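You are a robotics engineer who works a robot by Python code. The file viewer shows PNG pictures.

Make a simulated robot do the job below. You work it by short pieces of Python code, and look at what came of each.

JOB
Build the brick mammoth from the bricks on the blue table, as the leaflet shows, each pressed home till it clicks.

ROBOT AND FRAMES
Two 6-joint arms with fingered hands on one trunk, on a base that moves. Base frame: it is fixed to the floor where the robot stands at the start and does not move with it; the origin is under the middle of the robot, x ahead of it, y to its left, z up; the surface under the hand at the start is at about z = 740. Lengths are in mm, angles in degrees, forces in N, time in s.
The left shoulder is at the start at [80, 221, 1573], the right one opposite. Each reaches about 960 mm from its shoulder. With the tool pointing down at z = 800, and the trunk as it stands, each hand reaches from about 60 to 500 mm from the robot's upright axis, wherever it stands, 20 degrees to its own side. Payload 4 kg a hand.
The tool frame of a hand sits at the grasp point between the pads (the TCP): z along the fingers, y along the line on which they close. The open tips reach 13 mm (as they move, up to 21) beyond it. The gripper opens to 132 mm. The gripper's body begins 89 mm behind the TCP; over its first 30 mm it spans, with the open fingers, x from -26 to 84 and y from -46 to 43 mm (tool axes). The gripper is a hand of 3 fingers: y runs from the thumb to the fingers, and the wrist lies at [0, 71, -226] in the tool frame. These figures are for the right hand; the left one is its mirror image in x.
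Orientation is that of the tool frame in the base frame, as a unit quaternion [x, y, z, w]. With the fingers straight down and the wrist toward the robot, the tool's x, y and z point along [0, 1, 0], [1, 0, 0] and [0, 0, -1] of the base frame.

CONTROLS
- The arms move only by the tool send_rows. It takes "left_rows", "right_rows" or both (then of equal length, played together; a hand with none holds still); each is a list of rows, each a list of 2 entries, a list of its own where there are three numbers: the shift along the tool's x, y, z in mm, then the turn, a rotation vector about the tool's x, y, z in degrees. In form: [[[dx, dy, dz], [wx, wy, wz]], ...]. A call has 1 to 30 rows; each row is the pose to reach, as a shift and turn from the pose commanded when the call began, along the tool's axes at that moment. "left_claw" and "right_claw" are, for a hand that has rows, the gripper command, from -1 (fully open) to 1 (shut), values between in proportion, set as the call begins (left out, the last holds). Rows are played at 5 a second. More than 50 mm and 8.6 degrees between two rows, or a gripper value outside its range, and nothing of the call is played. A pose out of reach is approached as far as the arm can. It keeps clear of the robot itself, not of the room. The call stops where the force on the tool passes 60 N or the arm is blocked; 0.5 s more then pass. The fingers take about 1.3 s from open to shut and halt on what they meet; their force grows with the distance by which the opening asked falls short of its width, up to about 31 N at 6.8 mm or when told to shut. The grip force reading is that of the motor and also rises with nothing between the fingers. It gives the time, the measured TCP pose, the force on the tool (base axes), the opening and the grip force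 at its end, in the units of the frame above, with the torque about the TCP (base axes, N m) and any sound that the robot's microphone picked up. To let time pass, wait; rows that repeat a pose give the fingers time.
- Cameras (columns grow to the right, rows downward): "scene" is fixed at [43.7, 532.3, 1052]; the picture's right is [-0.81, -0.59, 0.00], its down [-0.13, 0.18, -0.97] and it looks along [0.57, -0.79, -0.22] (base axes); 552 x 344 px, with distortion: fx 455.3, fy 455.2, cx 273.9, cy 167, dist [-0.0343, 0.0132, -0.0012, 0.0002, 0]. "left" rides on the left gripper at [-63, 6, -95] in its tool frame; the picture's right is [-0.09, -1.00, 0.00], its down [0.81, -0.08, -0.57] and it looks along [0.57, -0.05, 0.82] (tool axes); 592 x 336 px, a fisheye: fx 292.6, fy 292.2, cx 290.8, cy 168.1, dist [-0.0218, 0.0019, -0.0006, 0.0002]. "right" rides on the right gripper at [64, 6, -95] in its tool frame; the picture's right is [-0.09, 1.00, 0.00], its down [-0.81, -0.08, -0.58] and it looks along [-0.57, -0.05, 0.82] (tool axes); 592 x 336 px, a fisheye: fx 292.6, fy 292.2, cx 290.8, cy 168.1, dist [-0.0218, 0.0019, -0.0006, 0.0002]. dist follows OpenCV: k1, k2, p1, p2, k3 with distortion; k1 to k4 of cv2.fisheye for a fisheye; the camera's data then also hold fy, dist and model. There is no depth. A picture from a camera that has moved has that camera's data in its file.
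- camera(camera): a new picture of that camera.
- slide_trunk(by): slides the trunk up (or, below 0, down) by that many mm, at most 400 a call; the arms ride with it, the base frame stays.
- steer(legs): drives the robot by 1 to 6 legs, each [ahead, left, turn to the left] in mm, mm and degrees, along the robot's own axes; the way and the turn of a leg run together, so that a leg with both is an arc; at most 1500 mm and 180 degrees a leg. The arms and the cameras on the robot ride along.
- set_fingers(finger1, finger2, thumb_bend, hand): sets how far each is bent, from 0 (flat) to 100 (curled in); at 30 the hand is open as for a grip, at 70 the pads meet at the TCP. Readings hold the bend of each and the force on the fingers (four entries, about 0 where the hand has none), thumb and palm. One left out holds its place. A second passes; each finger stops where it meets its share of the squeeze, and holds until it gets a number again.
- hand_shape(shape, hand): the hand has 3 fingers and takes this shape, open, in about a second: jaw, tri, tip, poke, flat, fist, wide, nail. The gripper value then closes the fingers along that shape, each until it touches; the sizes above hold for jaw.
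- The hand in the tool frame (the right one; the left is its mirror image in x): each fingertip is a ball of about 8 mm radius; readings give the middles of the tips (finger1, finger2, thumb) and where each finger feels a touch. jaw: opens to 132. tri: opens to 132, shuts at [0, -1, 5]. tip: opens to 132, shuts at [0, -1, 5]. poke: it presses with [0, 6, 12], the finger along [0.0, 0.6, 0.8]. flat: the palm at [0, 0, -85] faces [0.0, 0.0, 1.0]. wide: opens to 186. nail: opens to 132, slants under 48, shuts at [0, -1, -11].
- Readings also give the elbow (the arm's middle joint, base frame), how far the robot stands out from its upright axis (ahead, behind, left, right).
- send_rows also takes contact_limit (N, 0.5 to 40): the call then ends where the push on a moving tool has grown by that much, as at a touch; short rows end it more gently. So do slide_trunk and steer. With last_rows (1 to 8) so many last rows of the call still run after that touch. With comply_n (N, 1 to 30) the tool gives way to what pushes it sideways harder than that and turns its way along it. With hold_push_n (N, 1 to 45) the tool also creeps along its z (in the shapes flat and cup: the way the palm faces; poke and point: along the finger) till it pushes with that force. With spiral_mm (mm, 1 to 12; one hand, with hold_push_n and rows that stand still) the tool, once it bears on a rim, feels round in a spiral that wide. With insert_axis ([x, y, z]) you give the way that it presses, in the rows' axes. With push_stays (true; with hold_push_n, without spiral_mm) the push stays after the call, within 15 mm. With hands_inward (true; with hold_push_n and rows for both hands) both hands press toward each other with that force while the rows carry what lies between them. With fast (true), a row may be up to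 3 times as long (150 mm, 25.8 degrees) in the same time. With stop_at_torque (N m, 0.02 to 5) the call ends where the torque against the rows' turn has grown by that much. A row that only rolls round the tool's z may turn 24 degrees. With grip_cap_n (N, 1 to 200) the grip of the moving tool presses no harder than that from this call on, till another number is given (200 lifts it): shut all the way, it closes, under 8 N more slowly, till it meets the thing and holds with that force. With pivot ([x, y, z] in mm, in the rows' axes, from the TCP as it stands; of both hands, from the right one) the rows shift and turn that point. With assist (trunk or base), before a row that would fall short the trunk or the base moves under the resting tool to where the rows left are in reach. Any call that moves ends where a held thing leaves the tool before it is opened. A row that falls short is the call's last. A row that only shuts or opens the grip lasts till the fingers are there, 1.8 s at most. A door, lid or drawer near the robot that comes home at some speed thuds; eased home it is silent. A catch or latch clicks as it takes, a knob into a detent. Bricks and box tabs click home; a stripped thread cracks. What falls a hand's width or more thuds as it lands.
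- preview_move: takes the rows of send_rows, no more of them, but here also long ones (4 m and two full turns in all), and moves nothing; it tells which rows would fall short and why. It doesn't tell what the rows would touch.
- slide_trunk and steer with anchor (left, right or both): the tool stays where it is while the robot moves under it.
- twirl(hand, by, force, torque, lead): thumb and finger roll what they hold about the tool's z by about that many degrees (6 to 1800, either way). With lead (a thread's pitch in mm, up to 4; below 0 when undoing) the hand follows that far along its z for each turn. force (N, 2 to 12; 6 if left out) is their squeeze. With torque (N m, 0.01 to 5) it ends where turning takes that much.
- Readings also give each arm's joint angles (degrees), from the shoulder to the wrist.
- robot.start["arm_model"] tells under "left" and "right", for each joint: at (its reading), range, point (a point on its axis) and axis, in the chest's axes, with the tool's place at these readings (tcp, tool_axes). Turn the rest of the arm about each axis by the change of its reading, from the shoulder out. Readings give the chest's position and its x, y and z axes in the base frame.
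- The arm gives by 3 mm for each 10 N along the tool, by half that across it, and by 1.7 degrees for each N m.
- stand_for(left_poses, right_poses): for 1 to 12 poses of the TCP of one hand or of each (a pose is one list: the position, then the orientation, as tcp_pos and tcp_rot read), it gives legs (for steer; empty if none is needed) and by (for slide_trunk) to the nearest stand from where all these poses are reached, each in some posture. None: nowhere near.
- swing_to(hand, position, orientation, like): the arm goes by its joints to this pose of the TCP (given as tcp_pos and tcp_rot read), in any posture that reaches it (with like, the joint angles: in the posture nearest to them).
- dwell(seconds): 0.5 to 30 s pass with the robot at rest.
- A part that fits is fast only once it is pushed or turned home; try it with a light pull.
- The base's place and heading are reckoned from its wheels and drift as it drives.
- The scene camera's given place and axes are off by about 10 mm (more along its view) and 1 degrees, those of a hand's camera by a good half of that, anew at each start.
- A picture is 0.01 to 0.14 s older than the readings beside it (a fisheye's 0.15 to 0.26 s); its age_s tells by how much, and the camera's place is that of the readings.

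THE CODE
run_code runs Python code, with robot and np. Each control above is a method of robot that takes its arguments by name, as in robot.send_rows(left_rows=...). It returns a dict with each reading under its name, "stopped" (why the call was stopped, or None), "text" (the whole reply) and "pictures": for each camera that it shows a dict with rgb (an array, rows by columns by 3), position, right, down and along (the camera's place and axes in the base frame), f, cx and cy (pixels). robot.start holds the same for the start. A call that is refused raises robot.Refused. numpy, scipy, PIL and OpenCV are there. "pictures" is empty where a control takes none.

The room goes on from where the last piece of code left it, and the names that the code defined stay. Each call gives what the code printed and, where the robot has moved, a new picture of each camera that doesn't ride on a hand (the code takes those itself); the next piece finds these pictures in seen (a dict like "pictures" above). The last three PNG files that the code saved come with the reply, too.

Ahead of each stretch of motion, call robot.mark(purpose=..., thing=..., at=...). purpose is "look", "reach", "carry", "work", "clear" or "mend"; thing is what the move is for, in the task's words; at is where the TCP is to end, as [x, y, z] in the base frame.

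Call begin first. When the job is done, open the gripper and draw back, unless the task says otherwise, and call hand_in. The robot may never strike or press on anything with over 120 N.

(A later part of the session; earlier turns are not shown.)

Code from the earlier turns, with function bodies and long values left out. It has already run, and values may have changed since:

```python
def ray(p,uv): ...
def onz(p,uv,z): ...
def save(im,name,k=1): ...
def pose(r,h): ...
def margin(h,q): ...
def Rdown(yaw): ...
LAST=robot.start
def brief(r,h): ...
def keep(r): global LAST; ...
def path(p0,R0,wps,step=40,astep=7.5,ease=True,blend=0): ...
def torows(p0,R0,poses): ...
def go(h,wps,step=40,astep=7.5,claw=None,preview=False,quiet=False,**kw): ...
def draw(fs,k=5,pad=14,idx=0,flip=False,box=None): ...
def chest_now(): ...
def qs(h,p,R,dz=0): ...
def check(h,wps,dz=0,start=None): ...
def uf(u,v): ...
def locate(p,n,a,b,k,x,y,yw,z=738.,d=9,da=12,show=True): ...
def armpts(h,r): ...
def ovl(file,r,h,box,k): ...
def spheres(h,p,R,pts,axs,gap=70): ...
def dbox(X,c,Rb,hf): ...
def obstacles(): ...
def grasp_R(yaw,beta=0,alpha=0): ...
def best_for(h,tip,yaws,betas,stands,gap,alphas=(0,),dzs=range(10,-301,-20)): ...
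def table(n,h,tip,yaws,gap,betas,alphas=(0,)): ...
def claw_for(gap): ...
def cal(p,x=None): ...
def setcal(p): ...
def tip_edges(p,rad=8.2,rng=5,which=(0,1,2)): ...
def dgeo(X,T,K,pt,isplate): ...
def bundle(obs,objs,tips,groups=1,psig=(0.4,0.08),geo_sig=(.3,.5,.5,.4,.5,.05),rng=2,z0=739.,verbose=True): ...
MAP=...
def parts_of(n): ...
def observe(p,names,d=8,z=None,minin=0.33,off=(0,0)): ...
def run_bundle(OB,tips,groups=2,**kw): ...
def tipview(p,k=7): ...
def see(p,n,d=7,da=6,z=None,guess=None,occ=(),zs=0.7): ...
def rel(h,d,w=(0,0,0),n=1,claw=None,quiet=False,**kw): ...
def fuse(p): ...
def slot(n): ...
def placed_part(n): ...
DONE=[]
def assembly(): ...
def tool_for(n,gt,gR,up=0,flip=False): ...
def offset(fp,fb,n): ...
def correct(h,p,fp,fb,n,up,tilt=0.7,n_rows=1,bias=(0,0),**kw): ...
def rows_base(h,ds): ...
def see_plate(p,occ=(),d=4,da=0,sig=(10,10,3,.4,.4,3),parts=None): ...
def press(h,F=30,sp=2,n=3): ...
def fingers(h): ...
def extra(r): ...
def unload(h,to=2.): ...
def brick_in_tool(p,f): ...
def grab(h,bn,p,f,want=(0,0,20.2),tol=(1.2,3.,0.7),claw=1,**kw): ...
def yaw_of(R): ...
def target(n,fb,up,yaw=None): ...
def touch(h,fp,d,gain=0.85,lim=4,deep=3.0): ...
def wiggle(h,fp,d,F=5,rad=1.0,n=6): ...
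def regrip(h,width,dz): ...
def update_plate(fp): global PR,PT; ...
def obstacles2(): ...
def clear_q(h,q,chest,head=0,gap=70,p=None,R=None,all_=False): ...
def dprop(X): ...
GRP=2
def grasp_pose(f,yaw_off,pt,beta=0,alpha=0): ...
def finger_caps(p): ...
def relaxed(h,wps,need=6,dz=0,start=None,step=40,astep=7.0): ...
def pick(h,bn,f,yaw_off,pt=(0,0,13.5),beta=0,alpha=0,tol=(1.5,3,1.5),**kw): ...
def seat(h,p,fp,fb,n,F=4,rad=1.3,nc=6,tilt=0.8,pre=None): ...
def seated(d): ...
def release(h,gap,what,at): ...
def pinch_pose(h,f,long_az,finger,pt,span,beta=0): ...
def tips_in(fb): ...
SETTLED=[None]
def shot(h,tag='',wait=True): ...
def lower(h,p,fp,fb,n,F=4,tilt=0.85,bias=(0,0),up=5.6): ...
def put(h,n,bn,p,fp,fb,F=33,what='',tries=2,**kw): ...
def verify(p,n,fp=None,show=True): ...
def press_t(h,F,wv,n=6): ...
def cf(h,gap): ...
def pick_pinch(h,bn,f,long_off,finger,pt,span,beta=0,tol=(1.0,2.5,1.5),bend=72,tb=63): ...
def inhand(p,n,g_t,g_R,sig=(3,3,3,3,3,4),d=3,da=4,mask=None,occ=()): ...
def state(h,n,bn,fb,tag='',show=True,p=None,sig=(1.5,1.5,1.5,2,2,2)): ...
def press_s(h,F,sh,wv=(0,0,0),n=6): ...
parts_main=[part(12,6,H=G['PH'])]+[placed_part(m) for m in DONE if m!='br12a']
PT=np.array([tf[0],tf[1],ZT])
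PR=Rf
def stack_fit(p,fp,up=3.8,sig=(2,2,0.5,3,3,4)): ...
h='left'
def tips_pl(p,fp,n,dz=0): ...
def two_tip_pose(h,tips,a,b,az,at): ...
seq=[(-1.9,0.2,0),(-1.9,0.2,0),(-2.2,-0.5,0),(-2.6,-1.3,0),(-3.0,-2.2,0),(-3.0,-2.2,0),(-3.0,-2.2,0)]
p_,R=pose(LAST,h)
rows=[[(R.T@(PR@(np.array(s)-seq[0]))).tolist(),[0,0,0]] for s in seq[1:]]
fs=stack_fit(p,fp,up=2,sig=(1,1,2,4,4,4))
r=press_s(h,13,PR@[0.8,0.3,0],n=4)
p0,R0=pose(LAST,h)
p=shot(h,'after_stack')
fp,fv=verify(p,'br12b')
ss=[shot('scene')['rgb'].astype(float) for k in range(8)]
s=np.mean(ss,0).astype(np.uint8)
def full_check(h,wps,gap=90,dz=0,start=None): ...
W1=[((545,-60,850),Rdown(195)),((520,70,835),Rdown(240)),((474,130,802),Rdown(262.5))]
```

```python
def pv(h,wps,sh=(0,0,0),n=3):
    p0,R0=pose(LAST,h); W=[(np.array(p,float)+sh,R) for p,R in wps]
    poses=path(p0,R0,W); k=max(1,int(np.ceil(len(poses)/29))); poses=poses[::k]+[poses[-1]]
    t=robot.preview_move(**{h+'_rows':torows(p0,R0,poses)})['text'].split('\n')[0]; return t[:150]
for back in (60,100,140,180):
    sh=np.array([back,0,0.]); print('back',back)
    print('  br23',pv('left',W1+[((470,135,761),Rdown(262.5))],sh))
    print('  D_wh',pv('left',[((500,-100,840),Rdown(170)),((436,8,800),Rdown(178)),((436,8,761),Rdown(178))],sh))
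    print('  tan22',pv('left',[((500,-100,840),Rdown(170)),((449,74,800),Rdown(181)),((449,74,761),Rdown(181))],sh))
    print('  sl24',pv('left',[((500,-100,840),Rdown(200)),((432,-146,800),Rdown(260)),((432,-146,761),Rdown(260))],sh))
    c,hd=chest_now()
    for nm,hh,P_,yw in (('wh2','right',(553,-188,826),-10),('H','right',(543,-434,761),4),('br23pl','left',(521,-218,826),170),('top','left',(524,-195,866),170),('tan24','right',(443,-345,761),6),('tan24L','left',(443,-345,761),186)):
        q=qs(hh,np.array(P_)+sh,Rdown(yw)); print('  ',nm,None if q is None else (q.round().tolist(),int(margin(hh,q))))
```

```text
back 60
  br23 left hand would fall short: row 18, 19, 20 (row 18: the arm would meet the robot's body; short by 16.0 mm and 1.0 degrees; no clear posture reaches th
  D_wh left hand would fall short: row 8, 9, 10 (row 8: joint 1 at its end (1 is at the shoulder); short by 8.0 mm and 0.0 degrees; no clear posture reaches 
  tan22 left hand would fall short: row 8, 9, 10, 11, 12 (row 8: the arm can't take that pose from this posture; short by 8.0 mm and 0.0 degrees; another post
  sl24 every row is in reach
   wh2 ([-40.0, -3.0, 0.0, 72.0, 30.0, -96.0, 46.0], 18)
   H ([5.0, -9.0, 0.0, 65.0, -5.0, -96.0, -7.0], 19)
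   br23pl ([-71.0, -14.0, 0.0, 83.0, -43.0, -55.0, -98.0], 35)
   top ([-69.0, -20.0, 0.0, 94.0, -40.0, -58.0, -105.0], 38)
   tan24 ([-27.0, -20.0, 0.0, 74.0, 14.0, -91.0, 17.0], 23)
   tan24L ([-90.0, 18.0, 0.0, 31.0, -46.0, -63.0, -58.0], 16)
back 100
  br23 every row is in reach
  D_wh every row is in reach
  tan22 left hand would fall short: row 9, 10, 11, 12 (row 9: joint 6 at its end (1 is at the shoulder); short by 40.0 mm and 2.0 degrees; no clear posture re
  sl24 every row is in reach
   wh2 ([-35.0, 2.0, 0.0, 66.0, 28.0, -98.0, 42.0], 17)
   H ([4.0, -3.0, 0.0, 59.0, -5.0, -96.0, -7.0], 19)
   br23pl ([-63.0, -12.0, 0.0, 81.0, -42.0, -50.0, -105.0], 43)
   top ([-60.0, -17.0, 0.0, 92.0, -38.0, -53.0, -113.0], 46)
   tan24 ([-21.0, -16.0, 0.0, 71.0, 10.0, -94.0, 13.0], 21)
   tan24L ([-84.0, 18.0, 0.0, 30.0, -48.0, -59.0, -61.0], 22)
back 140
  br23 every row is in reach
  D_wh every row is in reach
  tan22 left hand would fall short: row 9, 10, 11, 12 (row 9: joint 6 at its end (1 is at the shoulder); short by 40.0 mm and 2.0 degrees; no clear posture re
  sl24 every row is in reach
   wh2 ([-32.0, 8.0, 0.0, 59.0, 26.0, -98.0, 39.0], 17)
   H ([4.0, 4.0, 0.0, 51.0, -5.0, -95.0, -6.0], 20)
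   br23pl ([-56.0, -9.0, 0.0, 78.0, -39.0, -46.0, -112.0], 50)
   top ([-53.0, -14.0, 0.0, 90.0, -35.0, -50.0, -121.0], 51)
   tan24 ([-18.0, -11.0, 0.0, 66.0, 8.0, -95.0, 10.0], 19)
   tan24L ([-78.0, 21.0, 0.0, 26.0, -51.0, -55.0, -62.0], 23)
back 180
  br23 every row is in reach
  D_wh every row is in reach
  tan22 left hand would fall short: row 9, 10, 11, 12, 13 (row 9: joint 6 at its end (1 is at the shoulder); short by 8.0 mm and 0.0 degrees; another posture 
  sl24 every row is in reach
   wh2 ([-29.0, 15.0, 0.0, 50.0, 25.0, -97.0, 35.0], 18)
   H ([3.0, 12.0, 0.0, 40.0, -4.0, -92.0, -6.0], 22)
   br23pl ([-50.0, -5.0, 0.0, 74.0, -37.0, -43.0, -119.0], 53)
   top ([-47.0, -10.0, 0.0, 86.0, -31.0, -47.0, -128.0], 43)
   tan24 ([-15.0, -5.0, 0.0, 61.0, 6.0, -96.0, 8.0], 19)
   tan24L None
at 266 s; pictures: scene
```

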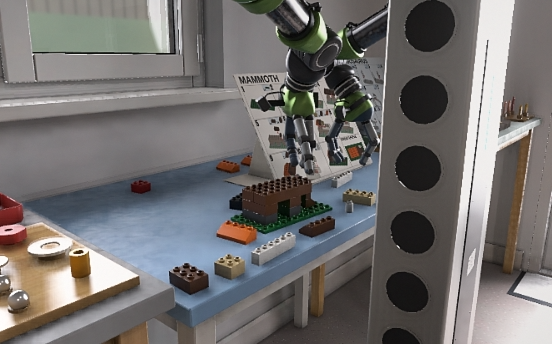

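```python
print(GRP); 
robot.mark(purpose='reach',thing='brown 2x3 brick',at=[470,135,761])
r=keep(robot.steer(legs=[[-120,0,0]])); brief(r,'left'); brief(r,'right'); extra(r); print(r['robot x, y, heading'],r['chest position']); GRP+=1
W1=[((450,-60,845),Rdown(195)),((470,70,830),Rdown(243)),((471,129,802),Rdown(262.5))]
full_check('left',W1,46); r=go('left',W1,preview=True)
```

```text
2
t=268.1 left pos=[ 409.6 -215.8  844.3] yaw=145.0 z=[-0.001, 0.002, -1.0] F=[0.3, -0.9, -0.1] M=[0.01, 0.03, -0.02] gap=84.5 grip=0.2 q=[-81.6, -21.6, 0.0, 91.8, -39.1, -47.4, -112.4] stop=None
t=268.1 right pos=[ 390.8 -424.1  815.3] yaw=8.4 z=[0.003, 0.0, -1.0] F=[0.9, 0.1, -0.1] M=[0.01, -0.02, -0.03] gap=39.5 grip=0.0 q=[0.8, -28.4, 0.0, 90.0, -5.7, -100.9, -7.7] stop=None
[236.0, -194.7, 0.5] [242.5, -192.8, 1583.2]
left 27/183fo 28/187fo 30/195le 32/206le 36/220le 34/238le 33/245gr 32/227gr 32/204gr 32/181gr 32/159gr 32/136gr 33/115gr 34/94gr 36/68gr 38/44gr 39/31gr | last q [ 11. -26.   0.  86. -47. -56. -83.]
17 every row is in reach
left fingertips at the last pose, as now bent (base frame): [[446.0, 43.0, 805.0], [480.0, 120.0, 797.0], [470.0, 139.0, 798.0]]
at 268 s; pictures: scene
```

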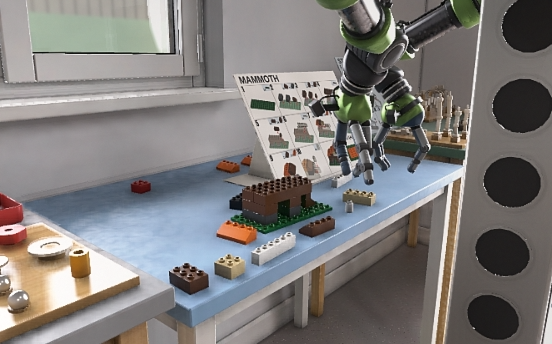

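```python
h='left'
r=go(h,W1,claw=cf(h,46)); extra(r); fingers(h)
p=shot(h,'over_br23'); f=see(p,'br23',d=9); f22=see(p,'tan22',d=9); save(draw([f,f22],2,box=(0,0,592,336)),'a.png')
```

```text
t=272.0 left pos=[468.2 131.  800.5] yaw=-97.3 z=[-0.002, -0.002, -1.0] F=[0.2, -0.4, 0.4] M=[0.04, 0.01, 0.01] gap=45.5 grip=0.1 q=[12.7, -26.3, 0.0, 85.9, -47.7, -54.5, -83.5] stop=None
   tips [[-11.9, 31.1, 6.3], [11.6, 31.1, 4.8], [-0.2, -32.6, 3.2]] bend [56.0, 56.0, 56.0] ff [0.0, 0.0, 0.0, 0.0, 0.0, 0.0] touch None
br23: t=[472.58 133.93 739.07] yaw=-7.68 dx=[ 0.18 -0.07 -0.43  0.   -0.01 -0.18] sd=[0.19 0.09 0.37 0.19 0.19 0.27] med=0.24 inl=0.72 n=230
tan22: t=[451.09  73.48 739.29] yaw=0.94 dx=[ 0.1  -0.25 -0.21 -0.02 -0.02  0.13] sd=[0.17 0.24 0.51 0.19 0.19 0.44] med=0.12 inl=0.66 n=160
at 273 s; pictures: scene, a.png
```

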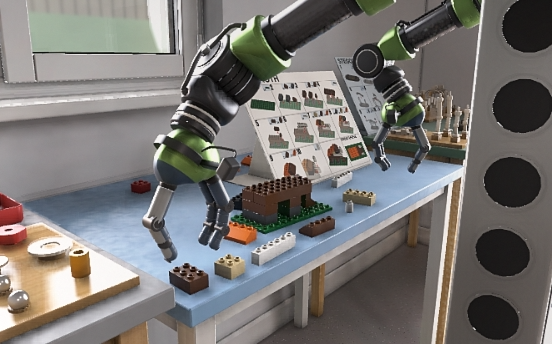

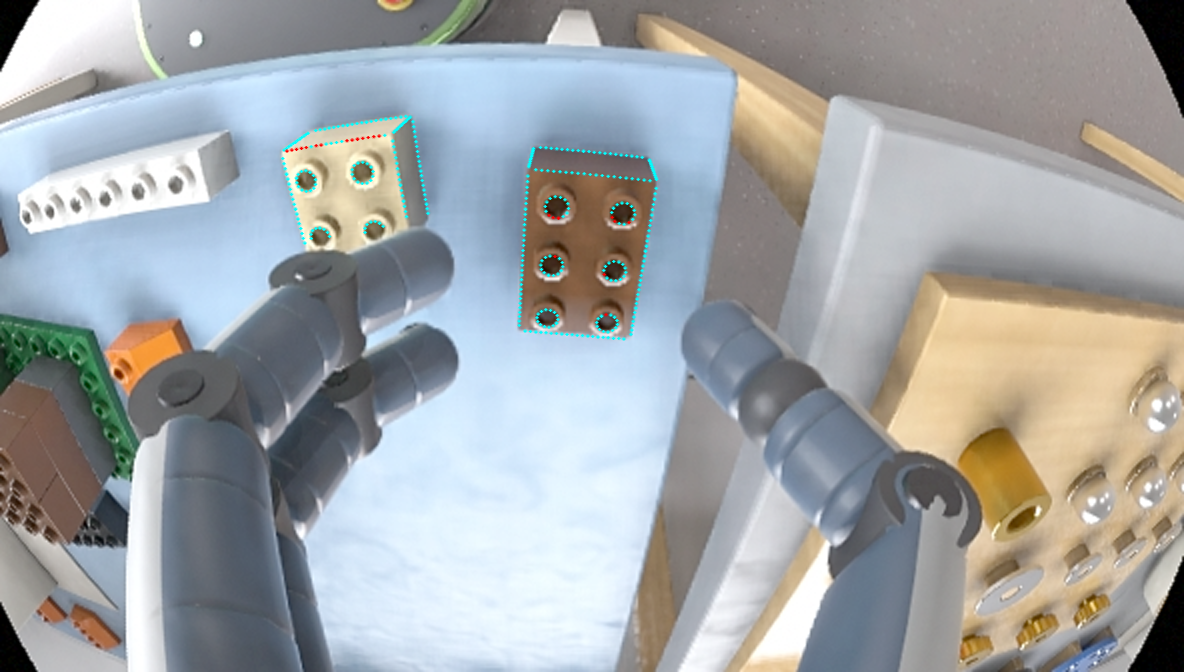

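```python
MAP['tan22']=(*f22['t'][:2],f22['yaw'])
tp,R=p['tcp']
def on_tool_x(p,uv,x):
    tp,R=p['tcp']; o=R.T@(p['position']-tp); v=R.T@ray(p,np.array(uv,float)); return o+v*(x-o[0])/v[0]
for nm,uv,x in (('thumb ball',(718/2,338/2),0),('thumb joint',(778/2,402/2),0),('thumb joint2 cap',(928/2,497/2),-9),('f1 ball',(418/2,264/2),-12),('f1 joint cap',(312/2,271/2),-21),('f1 joint2 cap',(181/2,394/2),-22)):
    print(nm,on_tool_x(p,uv,x).round(1))
print('grey edge',onz(p,np.array([(875/2,125/2),(835/2,330/2),(760/2,530/2)]),780).round(0), onz(p,np.array([(832/2,100/2),(790/2,290/2)]),755).round(0))
for n in ('D_wh','C_or'):
    f_=see(p,n,d=6)
```

```text
thumb ball [  0.  -30.9   5.4]
thumb joint [  0.  -39.  -14.2]
thumb joint2 cap [ -9.  -53.7 -45.7]
f1 ball [-12.   30.8   5.2]
f1 joint cap [-21.   43.7 -15.1]
f1 joint2 cap [-22.   49.6 -47.9]
grey edge [[429. 197. 780.]
 [482. 197. 780.]
 [565. 192. 780.]] [[430. 198. 755.]
 [485. 193. 755.]]
D_wh: t=[437.08 -17.67 739.26] yaw=88.51 dx=[ 0.1  -0.43 -0.24  0.    0.02  0.09] sd=[0.14 0.5  0.47 0.18 0.19 0.14] med=0.15 inl=0.62 n=333
C_or: t=[528.5  -33.05 739.39] yaw=-87.97 dx=[ 0.08  1.04 -0.11  0.01 -0.01  2.42] sd=[0.46 0.93 0.66 0.2  0.2  0.98] med=0.21 inl=0.55 n=117
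at 273 s; pictures: none, as the robot has not moved
```

```python
fb=pick('left','br23',f,-90,pt=(0,0,16.8),tol=(1.5,2.5,1.0)); tips_in(fb)
```

```text
t=273.9 left pos=[471.8 132.5 763.8] yaw=-97.8 z=[0.002, -0.004, -1.0] F=[0.8, -0.1, 0.6] M=[0.05, 0.01, 0.02] gap=45.5 grip=0.0 q=[13.0, -22.1, 0.0, 75.7, -51.2, -50.0, -78.1] stop=None
br23: t=[471.77 134.01 739.67] yaw=-7.71 dx=[ 0.18  0.08  0.17  0.01 -0.02 -0.03] sd=[0.17 0.09 0.27 0.19 0.19 0.25] med=0.29 inl=0.61 n=223
want [ 0.   0.  21.8]
brick in tool [ 0.1  -1.94 24.39]
t=275.2 left pos=[473.  134.5 760.4] yaw=-97.8 z=[0.002, -0.004, -1.0] F=[0.1, -0.1, 0.0] M=[0.01, -0.04, -0.03] gap=45.5 grip=0.1 q=[13.4, -21.5, 0.0, 74.5, -51.7, -49.4, -77.8] stop=None
t=276.7 left pos=[472.7 134.6 760.5] yaw=-97.8 z=[0.002, -0.004, -1.0] F=[-0.1, 0.7, -0.4] M=[0.02, 0.02, 0.0] gap=27.7 grip=30.7 q=[13.5, -21.5, 0.0, 74.6, -51.7, -49.4, -77.8] stop=None
   tips [[-12.1, 22.5, 5.0], [12.0, 22.0, 6.0], [0.5, -20.5, 3.6]] bend [62.0, 62.0, 62.0] ff [17.0, 15.3, 0.1, 0.0, 32.3, 0.0] touch [[-10.9, 17.0, 4.6], [11.1, 16.9, 5.1], [-0.1, -15.0, 2.9]]
in hand br23: t=[-0.54  0.83 19.7 ] tilt=[-0.58 -2.32] yaw=-8.40 sd=[0.22 0.22 0.3  0.65 0.45 0.29] med=0.29 inl=0.56 n=197
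tips in brick [[-11.3, -21.1, 15.7], [12.8, -20.4, 14.6], [0.9, 22.0, 15.1]]
at 277 s; pictures: scene, b.png
```

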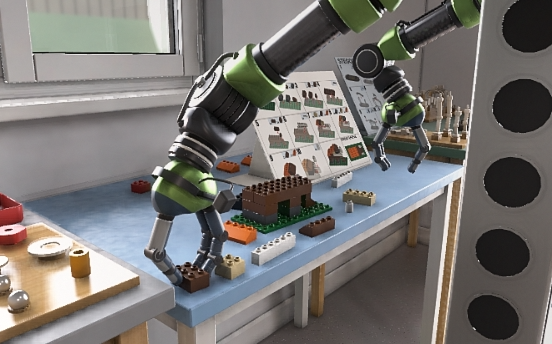

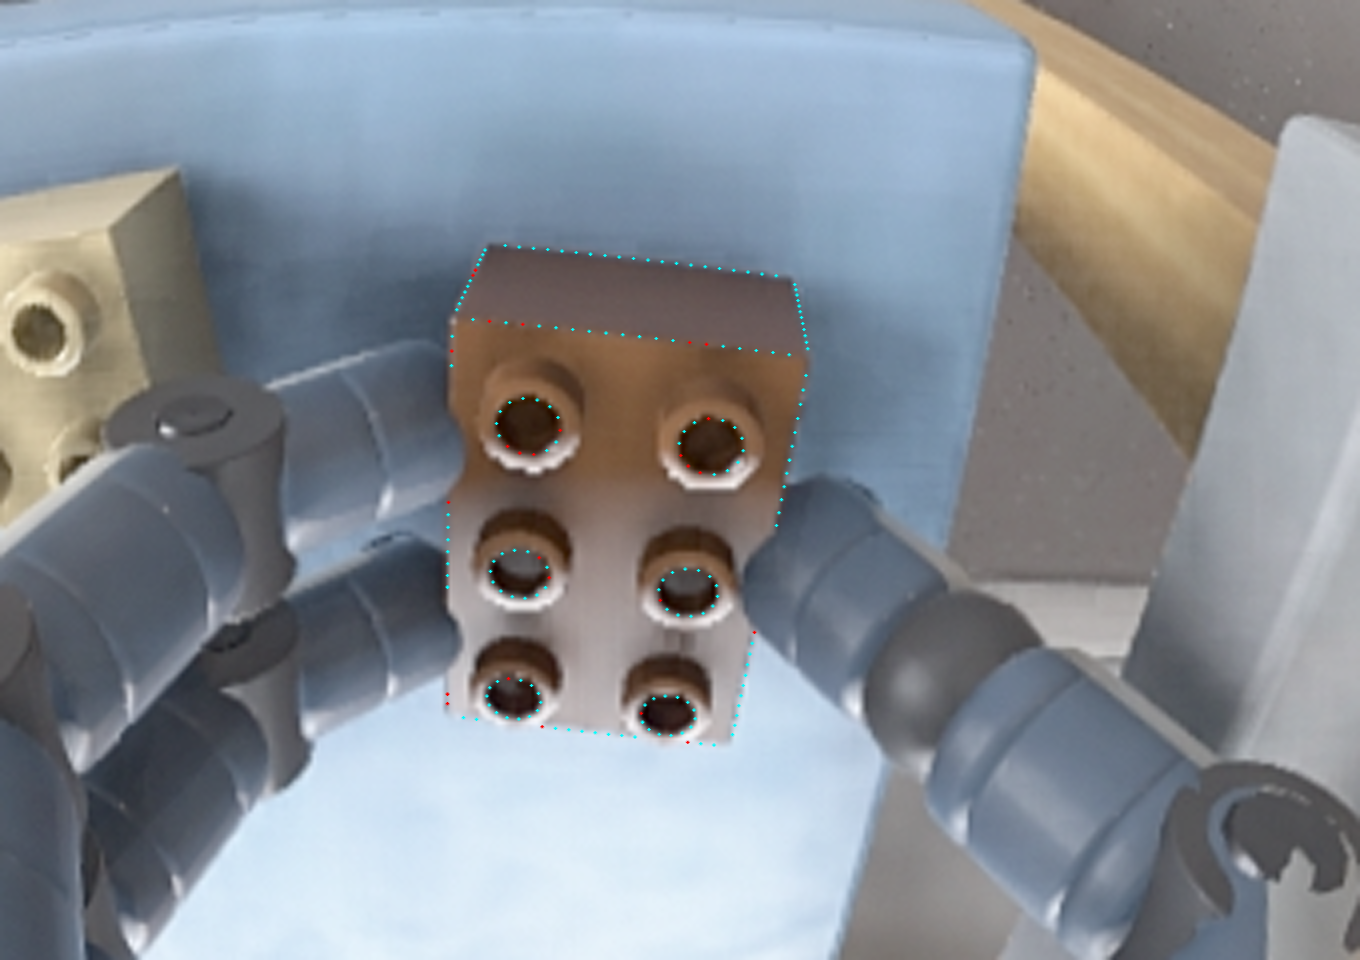

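```python
PT=PT+[1.8,-0.3,0]
T,Rt=target('br23',fb,9,170)
robot.mark(purpose='carry',thing='brown 2x3 brick',at=T.tolist())
p0,R0=pose(LAST,h)
W=[(p0+[0,-2,30],R0),((490,70,830),Rdown(240)),((515,-110,850),Rdown(190)),(T+[0,12,14],Rt),(T,Rt)]
if full_check(h,W,32):
    r=go(h,W); extra(r)
    p,fp,fb,d,w=state(h,'br23','br23',fb); tips_in(fb)
```

```text
target [ 524.75 -218.74  832.14] 170.7
left 42/28gr 40/47gr 38/70gr 37/94gr 36/119gr 36/145gr 37/172gr 38/200gr 39/228gr 41/221le 42/200le 45/168le 49/135le 50/106le 48/92le | last q [ -58.  -10.    0.   80.  -37.  -50. -112.]
t=280.8 left pos=[ 525.4 -220.8  832.3] yaw=170.7 z=[-0.048, 0.017, -0.999] F=[-0.4, 1.0, 0.1] M=[0.02, 0.02, 0.03] gap=27.5 grip=31.1 q=[-58.8, -10.1, 0.0, 81.2, -36.4, -51.0, -112.6] stop=None
plate: t=[ 528.47 -179.44  738.35] yaw=-99.88 dx=[ 0.05 -0.16 -1.15 -0.06  0.12 -0.05] sd=[0.13 0.41 0.23 0.33 0.12 0.12] med=0.21 inl=0.63 n=381
in hand br23: t=[-0.72  0.75 19.66] tilt=[ 0.34 -0.41] yaw=-100.41 sd=[0.22 0.26 0.3  0.45 0.66 0.28] med=0.28 inl=0.51 n=198
offset i,j,up [ 1.05  3.24 10.47] turn [-0.29  0.42 -0.52]
tips in brick [[-11.0, -21.3, 15.5], [13.1, -20.5, 14.5], [0.8, 21.9, 15.2]]
at 281 s; pictures: scene, a.png
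```

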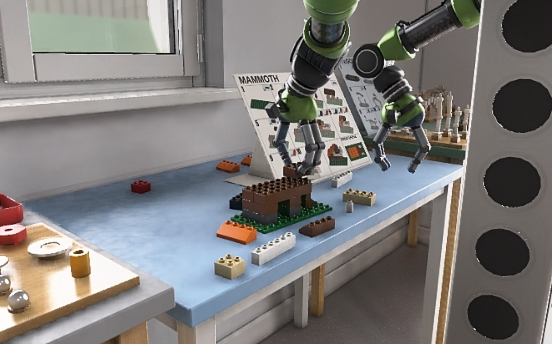

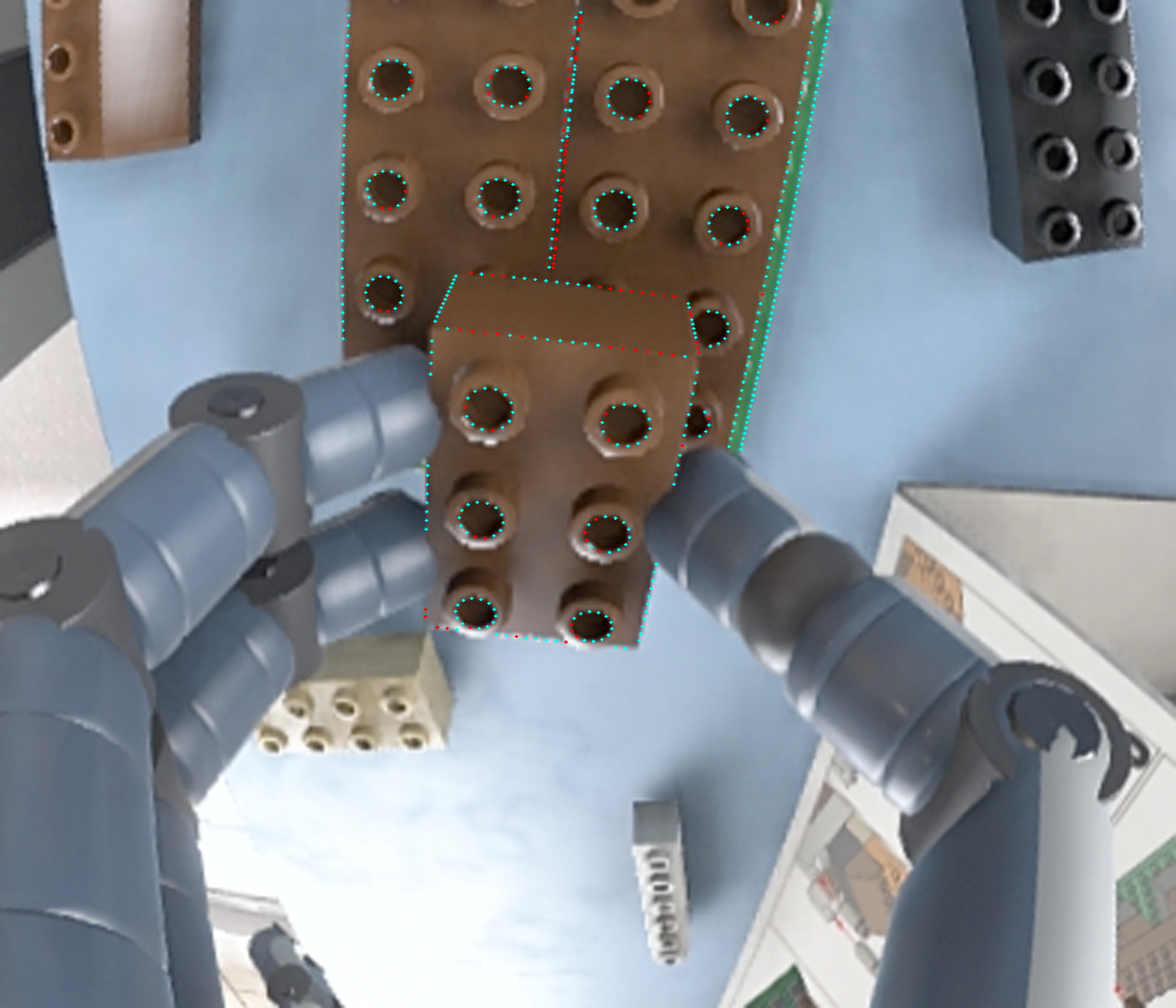

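```python
update_plate(fp); d,w=offset(fp,fb,'br23')
robot.mark(purpose='work',thing='brown 2x3 brick',at=(pose(LAST,h)[0]-fp['R']@d).tolist())
lower(h,p,fp,fb,'br23'); p,fp,fb,d,w=state(h,'br23','br23',fb,show=False)
if not seated(d):
    seat(h,p,fp,fb,'br23',rad=1.1); SETTLED[0]=LAST; p,fp,fb,d,w=state(h,'br23','br23',fb)
```

```text
offset i,j,up [ 1.05  3.24 10.47] turn [-0.29  0.42 -0.52]
offset i,j,up [ 1.05  3.24 10.47] turn [-0.29  0.42 -0.52]
t=282.4 left pos=[ 523.7 -218.4  826.4] yaw=171.1 z=[-0.042, 0.006, -0.999] F=[-0.5, 1.3, 6.8] M=[0.01, 0.0, -0.05] gap=27.5 grip=30.9 q=[-59.1, -10.3, 0.0, 79.9, -37.6, -49.8, -110.3] stop=None
plate: t=[ 528.97 -178.7   739.66] yaw=-99.87 dx=[-0.31 -0.06  0.16 -0.04  0.05  0.01] sd=[0.09 0.36 0.18 0.28 0.09 0.11] med=0.23 inl=0.67 n=460
in hand br23: t=[-0.74  0.72 19.31] tilt=[ 0.61 -0.05] yaw=-99.95 sd=[0.21 0.26 0.29 0.42 0.64 0.26] med=0.23 inl=0.52 n=196
offset i,j,up [0.01 0.04 3.34] turn [-0.56 -0.01 -0.08]
at 283 s; pictures: scene
```

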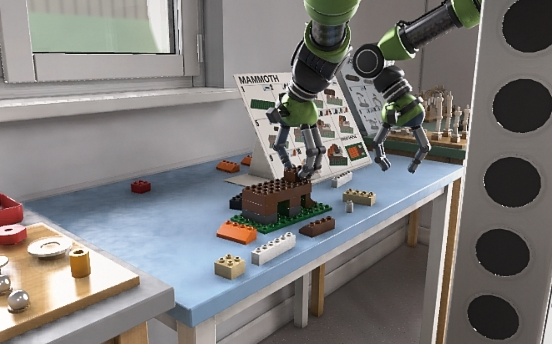

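```python
update_plate(fp)
r=press(h,29,0,n=6); SETTLED[0]=LAST
p,fp,fb,d,w=state(h,'br23','br23',fb); tips_in(fb)
```

```text
t=284.3 left pos=[ 524.5 -218.   820.9] yaw=171.2 z=[-0.038, 0.004, -0.999] F=[-1.1, 5.6, 27.9] M=[0.08, 0.07, 0.0] gap=29.9 grip=30.9 q=[-58.9, -9.7, 0.0, 78.3, -38.3, -48.8, -109.5] stop=None
   > heard: click
   tips [[-11.9, 22.8, 4.6], [12.4, 22.6, 4.4], [0.4, -18.7, 1.9]] bend [61.0, 61.0, 62.0] ff [19.7, 18.1, 0.0, 0.1, 40.0, 0.0] touch [[-10.0, 17.5, 4.5], [11.5, 18.5, 4.1], [0.5, -15.3, 3.7]]
plate: t=[ 528.91 -178.    738.82] yaw=-99.75 dx=[-0.86 -0.09 -0.68  0.08  0.62  0.13] sd=[0.12 0.38 0.18 0.31 0.12 0.12] med=0.21 inl=0.66 n=352
in hand br23: t=[-0.99  1.8  18.02] tilt=[-0.12 -0.15] yaw=-99.74 sd=[0.25 0.31 0.31 0.46 0.71 0.27] med=0.23 inl=0.54 n=175
offset i,j,up [-0.06  0.08  0.07] turn [0.71 0.2  0.01]
tips in brick [[-10.6, -20.6, 14.2], [13.6, -20.0, 14.5], [0.9, 21.1, 15.3]]
at 284 s; pictures: scene, a.png
```

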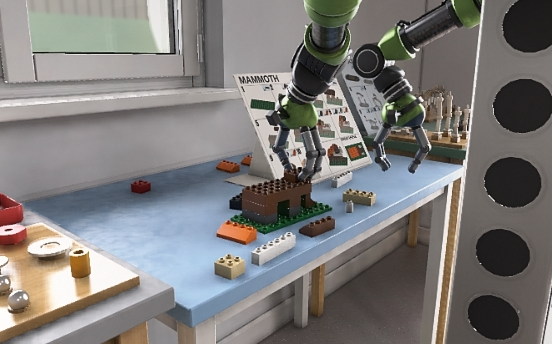

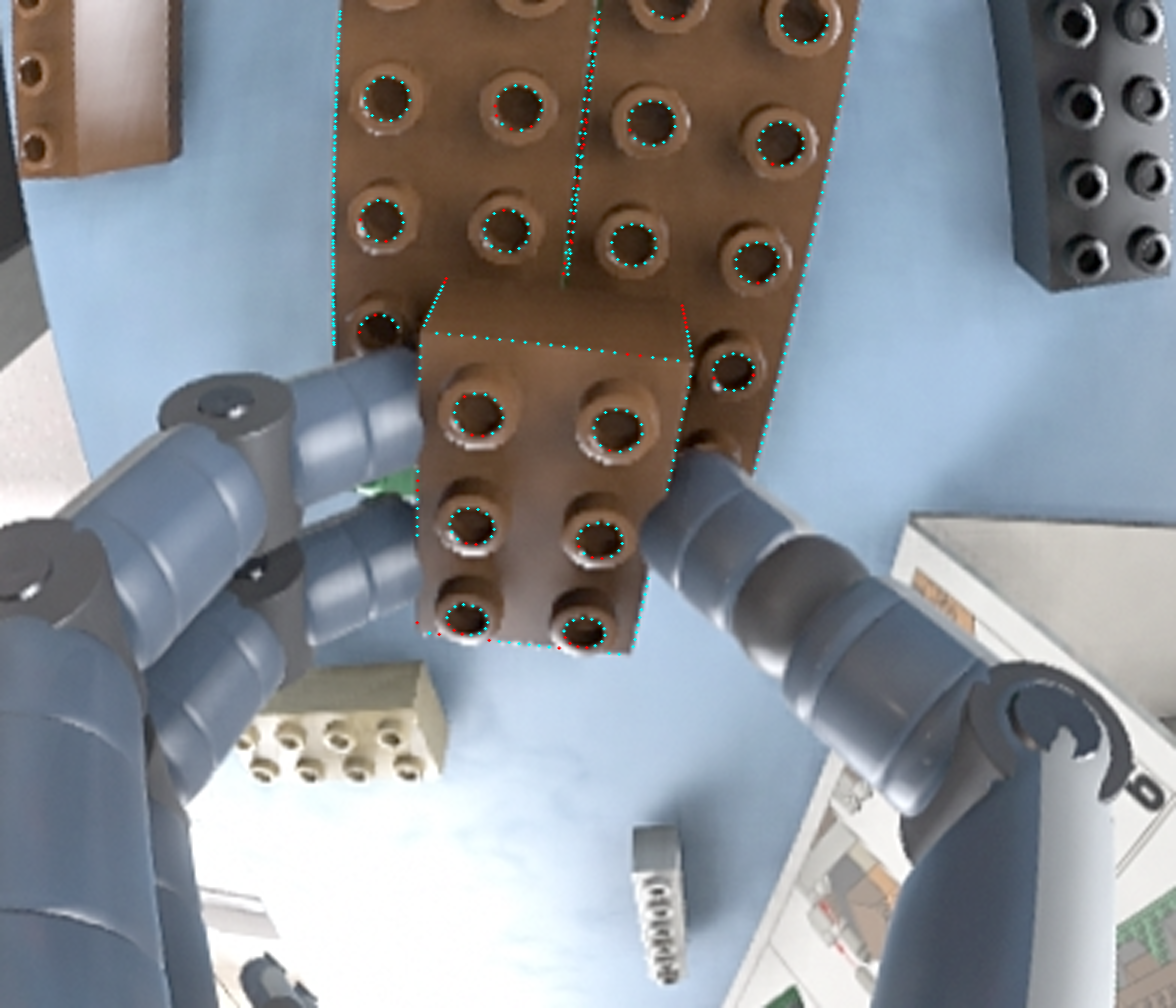

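```python
DONE.append('br23'); update_plate(fp)
def release(h,gap,what,at):
    robot.mark(purpose='clear',thing=what,at=[float(v) for v in at])
    unload(h,0.); rel(h,[0,0,0],claw=cf(h,gap),quiet=True)
release(h,44,'brown 2x3 brick',[522,-210,850])
p0,R0=pose(LAST,h)
MAP['D_wh']=(437.1,-17.7,88.5)
W=[(p0+[0,1,24],R0),((495,-130,848),Rdown(175)),((445,-10,815),Rdown(178.5)),((438,8,795),Rdown(178.5))]
if full_check(h,W,44):
    go(h,W[:1]); robot.mark(purpose='reach',thing='white 1x6 brick',at=[438,9,761]); r=go(h,W[1:],claw=cf(h,30)); extra(r)
    p=shot(h,'over_D'); f=see(p,'D_wh'); save(draw(f,2,box=(0,0,592,336)),'a.png')
```

```text
t=285.0 left pos=[ 523.8 -218.2  822.9] yaw=171.2 z=[-0.045, 0.006, -0.999] F=[0.7, -0.7, 5.7] M=[0.02, 0.08, -0.04] gap=29.4 grip=30.8 q=[-58.9, -10.1, 0.0, 79.1, -37.8, -49.2, -110.0] stop=None
left 48/92le 49/118le 45/148le 41/181le 37/209le 34/226gr 31/199gr 29/171gr 29/154gr | last q [ -21.  -36.    0.   88.  -42.  -18. -125.]
t=287.4 left pos=[ 524.  -215.7  843.6] yaw=171.2 z=[-0.044, 0.005, -0.999] F=[0.3, -0.1, -0.2] M=[0.01, -0.01, 0.0] gap=44.6 grip=0.0 q=[-58.7, -11.9, 0.0, 84.7, -36.0, -52.2, -113.1] stop=None
t=289.6 left pos=[438.1   6.4 796.7] yaw=178.7 z=[0.009, 0.003, -1.0] F=[-0.6, 0.4, -0.8] M=[0.01, 0.02, -0.02] gap=29.7 grip=0.1 q=[-24.1, -36.9, 0.0, 88.9, -46.8, -19.8, -117.7] stop=None
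D_wh: t=[436.05 -17.98 739.71] yaw=88.38 dx=[-0.05  0.72  0.21 -0.   -0.   -0.12] sd=[0.09 0.27 0.4  0.18 0.2  0.13] med=0.28 inl=0.66 n=260
at 290 s; pictures: scene, a.png
```

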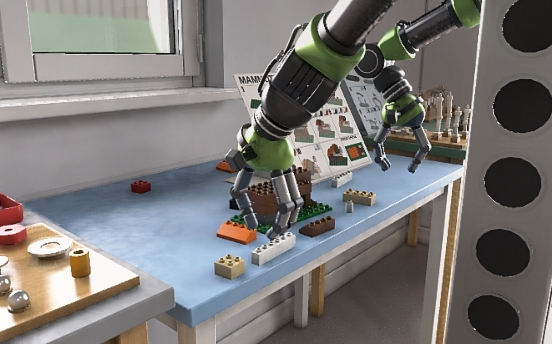

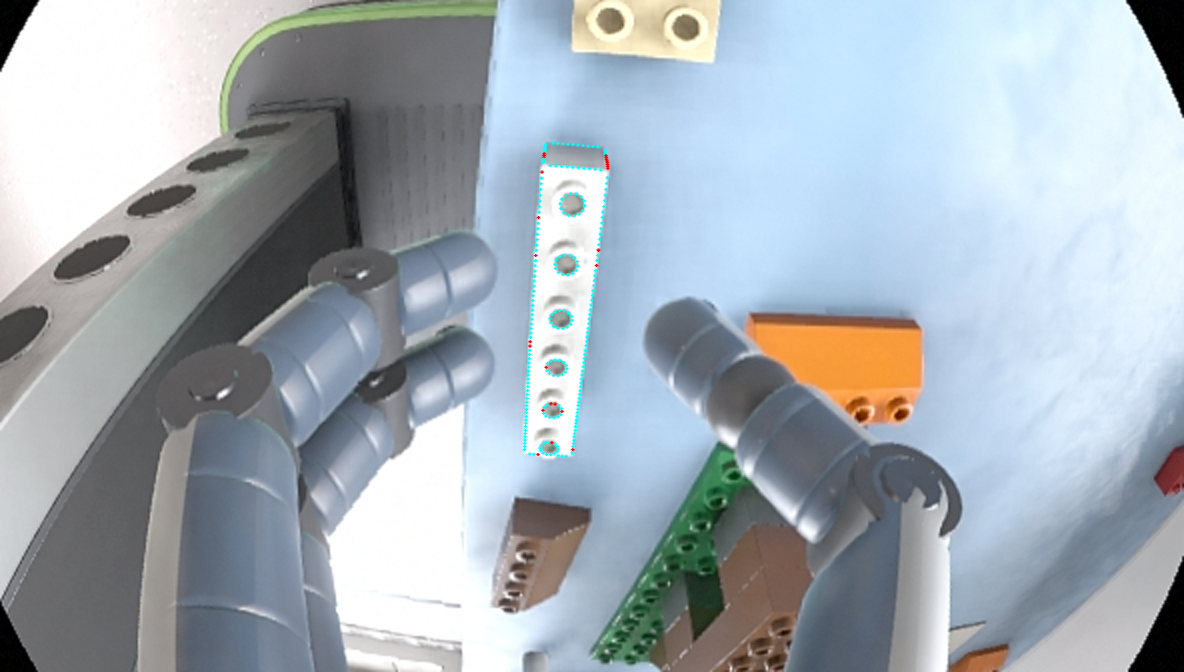

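```python
fb=pick('left','D_wh',f,90,pt=(27,0,17.0),alpha=-3,tol=(1.0,2.5,1.0)); tips_in(fb)
```

```text
t=291.5 left pos=[437.1  10.5 760.5] yaw=178.0 z=[-0.054, -0.002, -0.999] F=[0.3, 0.5, 0.0] M=[0.0, 0.03, 0.01] gap=29.7 grip=0.0 q=[-14.6, -31.9, 0.0, 79.9, -31.7, -13.8, -139.1] stop=None
D_wh: t=[436.09 -18.87 740.4 ] yaw=88.36 dx=[ 0.04  0.11  0.9  -0.01  0.02 -0.02] sd=[0.09 0.29 0.32 0.17 0.19 0.11] med=0.28 inl=0.69 n=258
want [27.   -0.89 21.98]
brick in tool [28.55 -0.1  21.04]
t=292.8 left pos=[436.5   8.8 761.2] yaw=178.0 z=[-0.054, -0.002, -0.999] F=[0.3, 0.0, 0.5] M=[0.03, -0.03, -0.01] gap=29.7 grip=0.2 q=[-15.8, -32.2, 0.0, 80.4, -33.4, -14.4, -136.5] stop=None
t=294.4 left pos=[436.3   8.8 761.1] yaw=178.0 z=[-0.055, -0.0, -0.998] F=[0.2, 0.1, -0.2] M=[-0.01, 0.0, 0.01] gap=11.3 grip=31.1 q=[-15.8, -32.2, 0.0, 80.4, -33.5, -14.4, -136.4] stop=None
   tips [[-12.2, 12.3, 4.5], [12.5, 11.9, 4.5], [-0.6, -13.8, 2.6]] bend [68.0, 67.0, 66.0] ff [16.1, 15.4, 0.1, 0.1, 31.5, 0.1] touch [[-10.7, 6.8, 4.9], [12.0, 7.6, 5.2], [-0.2, -8.0, 4.0]]
in hand D_wh: t=[27.64 -0.93 20.96] tilt=[-1.52  0.2 ] yaw=86.89 sd=[0.25 0.41 0.38 0.39 0.74 0.12] med=0.26 inl=0.65 n=227
tips in brick [[39.6, 12.6, 17.4], [15.0, 11.7, 17.4], [28.5, -13.8, 17.2]]
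at 295 s; pictures: scene, b.png
```

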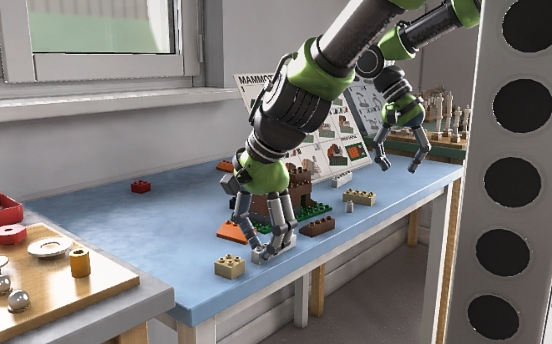

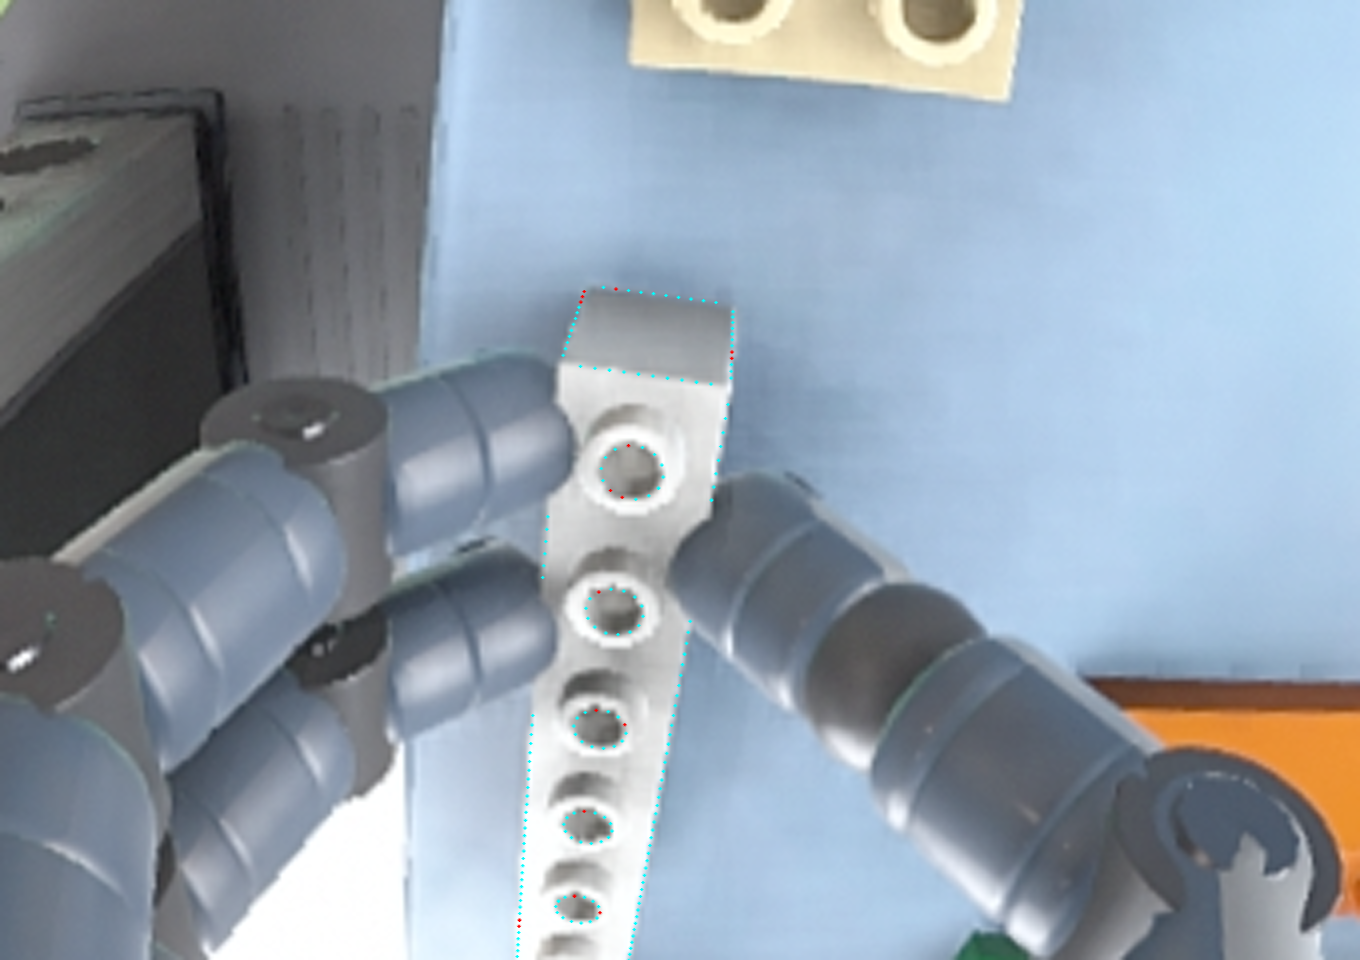

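```python
T,Rt=target('wh1',fb,0,170)
robot.mark(purpose='carry',thing='white 1x6 brick',at=T.tolist())
p0,R0=pose(LAST,h)
W=[(p0+[0,-2,35],R0),((455,-60,842),Rdown(175)),(T+PR@[-8,-10,30],Rt),(T+PR@[0,-4,22],Rt),(T+PR@[0,-3.5,9],Rt)]
if full_check(h,W,16):
    r=go(h,W); extra(r)
    p,fp,fb,d,w=state(h,'wh1','D_wh',fb); tips_in(fb)
```

```text
target [ 504.76 -178.24  824.42] 171.3
left 32/143gr 30/174gr 31/210gr 33/243gr 37/215le 42/182le 48/149le 49/140le | last q [ -56.  -16.    0.   86.  -34.  -50. -116.]
t=297.1 left pos=[ 501.  -175.9  832.6] yaw=171.5 z=[-0.084, 0.015, -0.996] F=[-0.2, -0.5, -0.6] M=[-0.01, 0.0, -0.01] gap=11.4 grip=31.5 q=[-56.9, -16.9, 0.0, 87.1, -33.7, -50.4, -114.7] stop=None
plate: t=[ 528.94 -177.74  739.09] yaw=-99.82 dx=[ 0.04 -0.54 -0.41 -0.07  0.06 -0.07] sd=[0.11 0.18 0.15 0.14 0.1  0.07] med=0.25 inl=0.56 n=705
in hand D_wh: t=[27.5  -1.26 21.21] tilt=[-0.53 -0.16] yaw=80.28 sd=[0.22 0.33 0.33 0.36 0.63 0.11] med=0.20 inl=0.68 n=227
offset i,j,up [-1.1  -3.73  8.18] turn [0.55 0.32 0.1 ]
tips in brick [[39.5, 12.7, 17.8], [14.9, 11.8, 17.8], [28.4, -13.7, 17.2]]
at 298 s; pictures: scene, a.png
```

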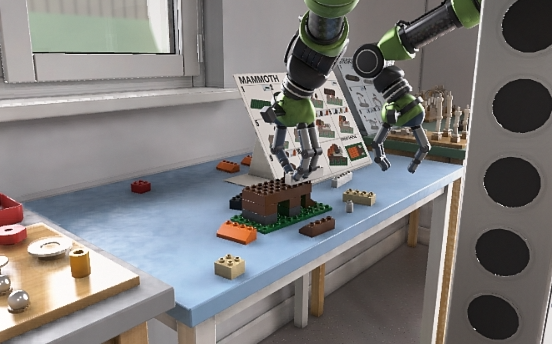

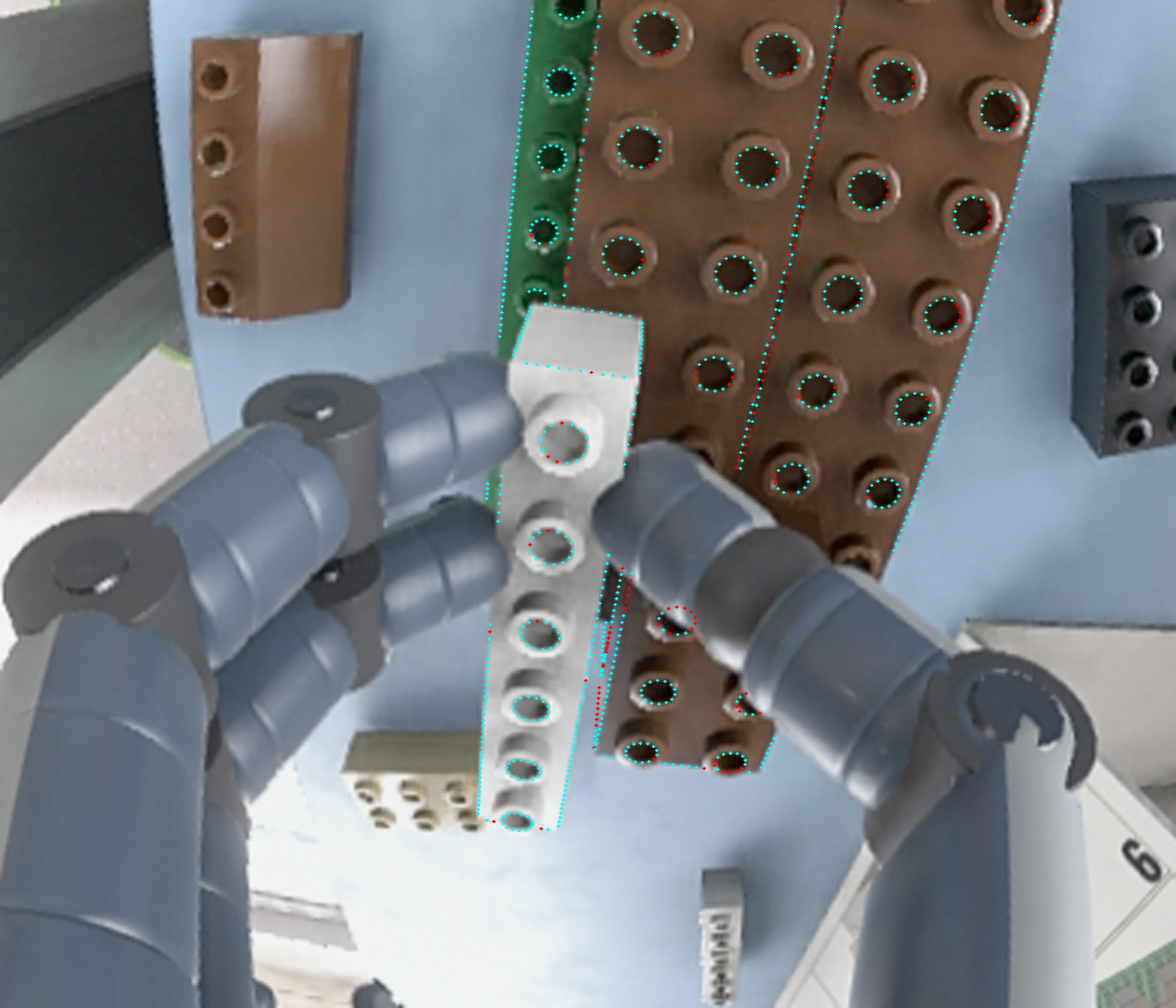

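```python
def seat_it(h,n,bn,p,fp,fb,what,bias=(0,0),rad=1.1,F=4,sig=(1.5,1.5,1.5,2,2,2)):
    update_plate(fp); d,w=offset(fp,fb,n)
    robot.mark(purpose='work',thing=what,at=(pose(LAST,h)[0]-fp['R']@d).tolist())
    lower(h,p,fp,fb,n,bias=bias); p,fp,fb,d,w=state(h,n,bn,fb,sig=sig); update_plate(fp)
    if not seated(d):
        seat(h,p,fp,fb,n,rad=rad,F=F); SETTLED[0]=LAST; p,fp,fb,d,w=state(h,n,bn,fb,sig=sig); update_plate(fp)
    print('SEATED' if seated(d) else 'NOT SEATED'); return p,fp,fb,d,w
p,fp,fb,d,w=seat_it(h,'wh1','D_wh',p,fp,fb,'white 1x6 brick',bias=(0,-0.2)); tips_in(fb)
```

```text
offset i,j,up [-1.1  -3.73  8.18] turn [0.55 0.32 0.1 ]
offset i,j,up [-1.1  -3.73  8.18] turn [0.55 0.32 0.1 ]
t=299.0 left pos=[ 504.9 -179.5  828.8] yaw=171.5 z=[-0.093, 0.007, -0.996] F=[-0.1, 0.2, 3.2] M=[0.01, -0.01, -0.03] gap=11.4 grip=31.4 q=[-55.9, -15.7, 0.0, 85.4, -33.1, -49.2, -115.5] stop=None
plate: t=[ 529.33 -178.38  739.8 ] yaw=-99.32 dx=[-0.41  0.16  0.3  -0.11  0.13  0.5 ] sd=[0.11 0.18 0.14 0.15 0.1  0.08] med=0.28 inl=0.59 n=601
in hand D_wh: t=[27.37 -1.2  21.07] tilt=[ 0.03 -0.09] yaw=80.31 sd=[0.22 0.35 0.33 0.35 0.63 0.11] med=0.22 inl=0.73 n=227
offset i,j,up [1.36 0.03 4.04] turn [ 0.07  0.21 -0.36]
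offset i,j,up [1.36 0.03 4.04] turn [ 0.07  0.21 -0.36]
t=301.7 left pos=[ 505.  -178.6  827.4] yaw=171.8 z=[-0.091, 0.008, -0.996] F=[-0.8, 0.4, 3.5] M=[0.01, 0.03, 0.01] gap=11.4 grip=31.2 q=[-55.7, -15.8, 0.0, 85.3, -33.2, -49.2, -115.1] stop=None
plate: t=[ 529.62 -177.89  739.8 ] yaw=-99.24 dx=[ 0.28 -0.31  0.3  -0.08  0.06  0.08] sd=[0.11 0.18 0.14 0.14 0.1  0.08] med=0.25 inl=0.60 n=602
in hand D_wh: t=[27.4  -1.08 20.64] tilt=[0.84 0.1 ] yaw=80.64 sd=[0.22 0.36 0.34 0.36 0.63 0.12] med=0.21 inl=0.72 n=227
offset i,j,up [-0.1  -0.06  3.38] turn [-0.76 -0.15 -0.12]
SEATED
tips in brick [[39.4, 12.9, 17.1], [14.7, 12.0, 17.1], [28.3, -13.5, 17.0]]
at 302 s; pictures: scene, a.png
```

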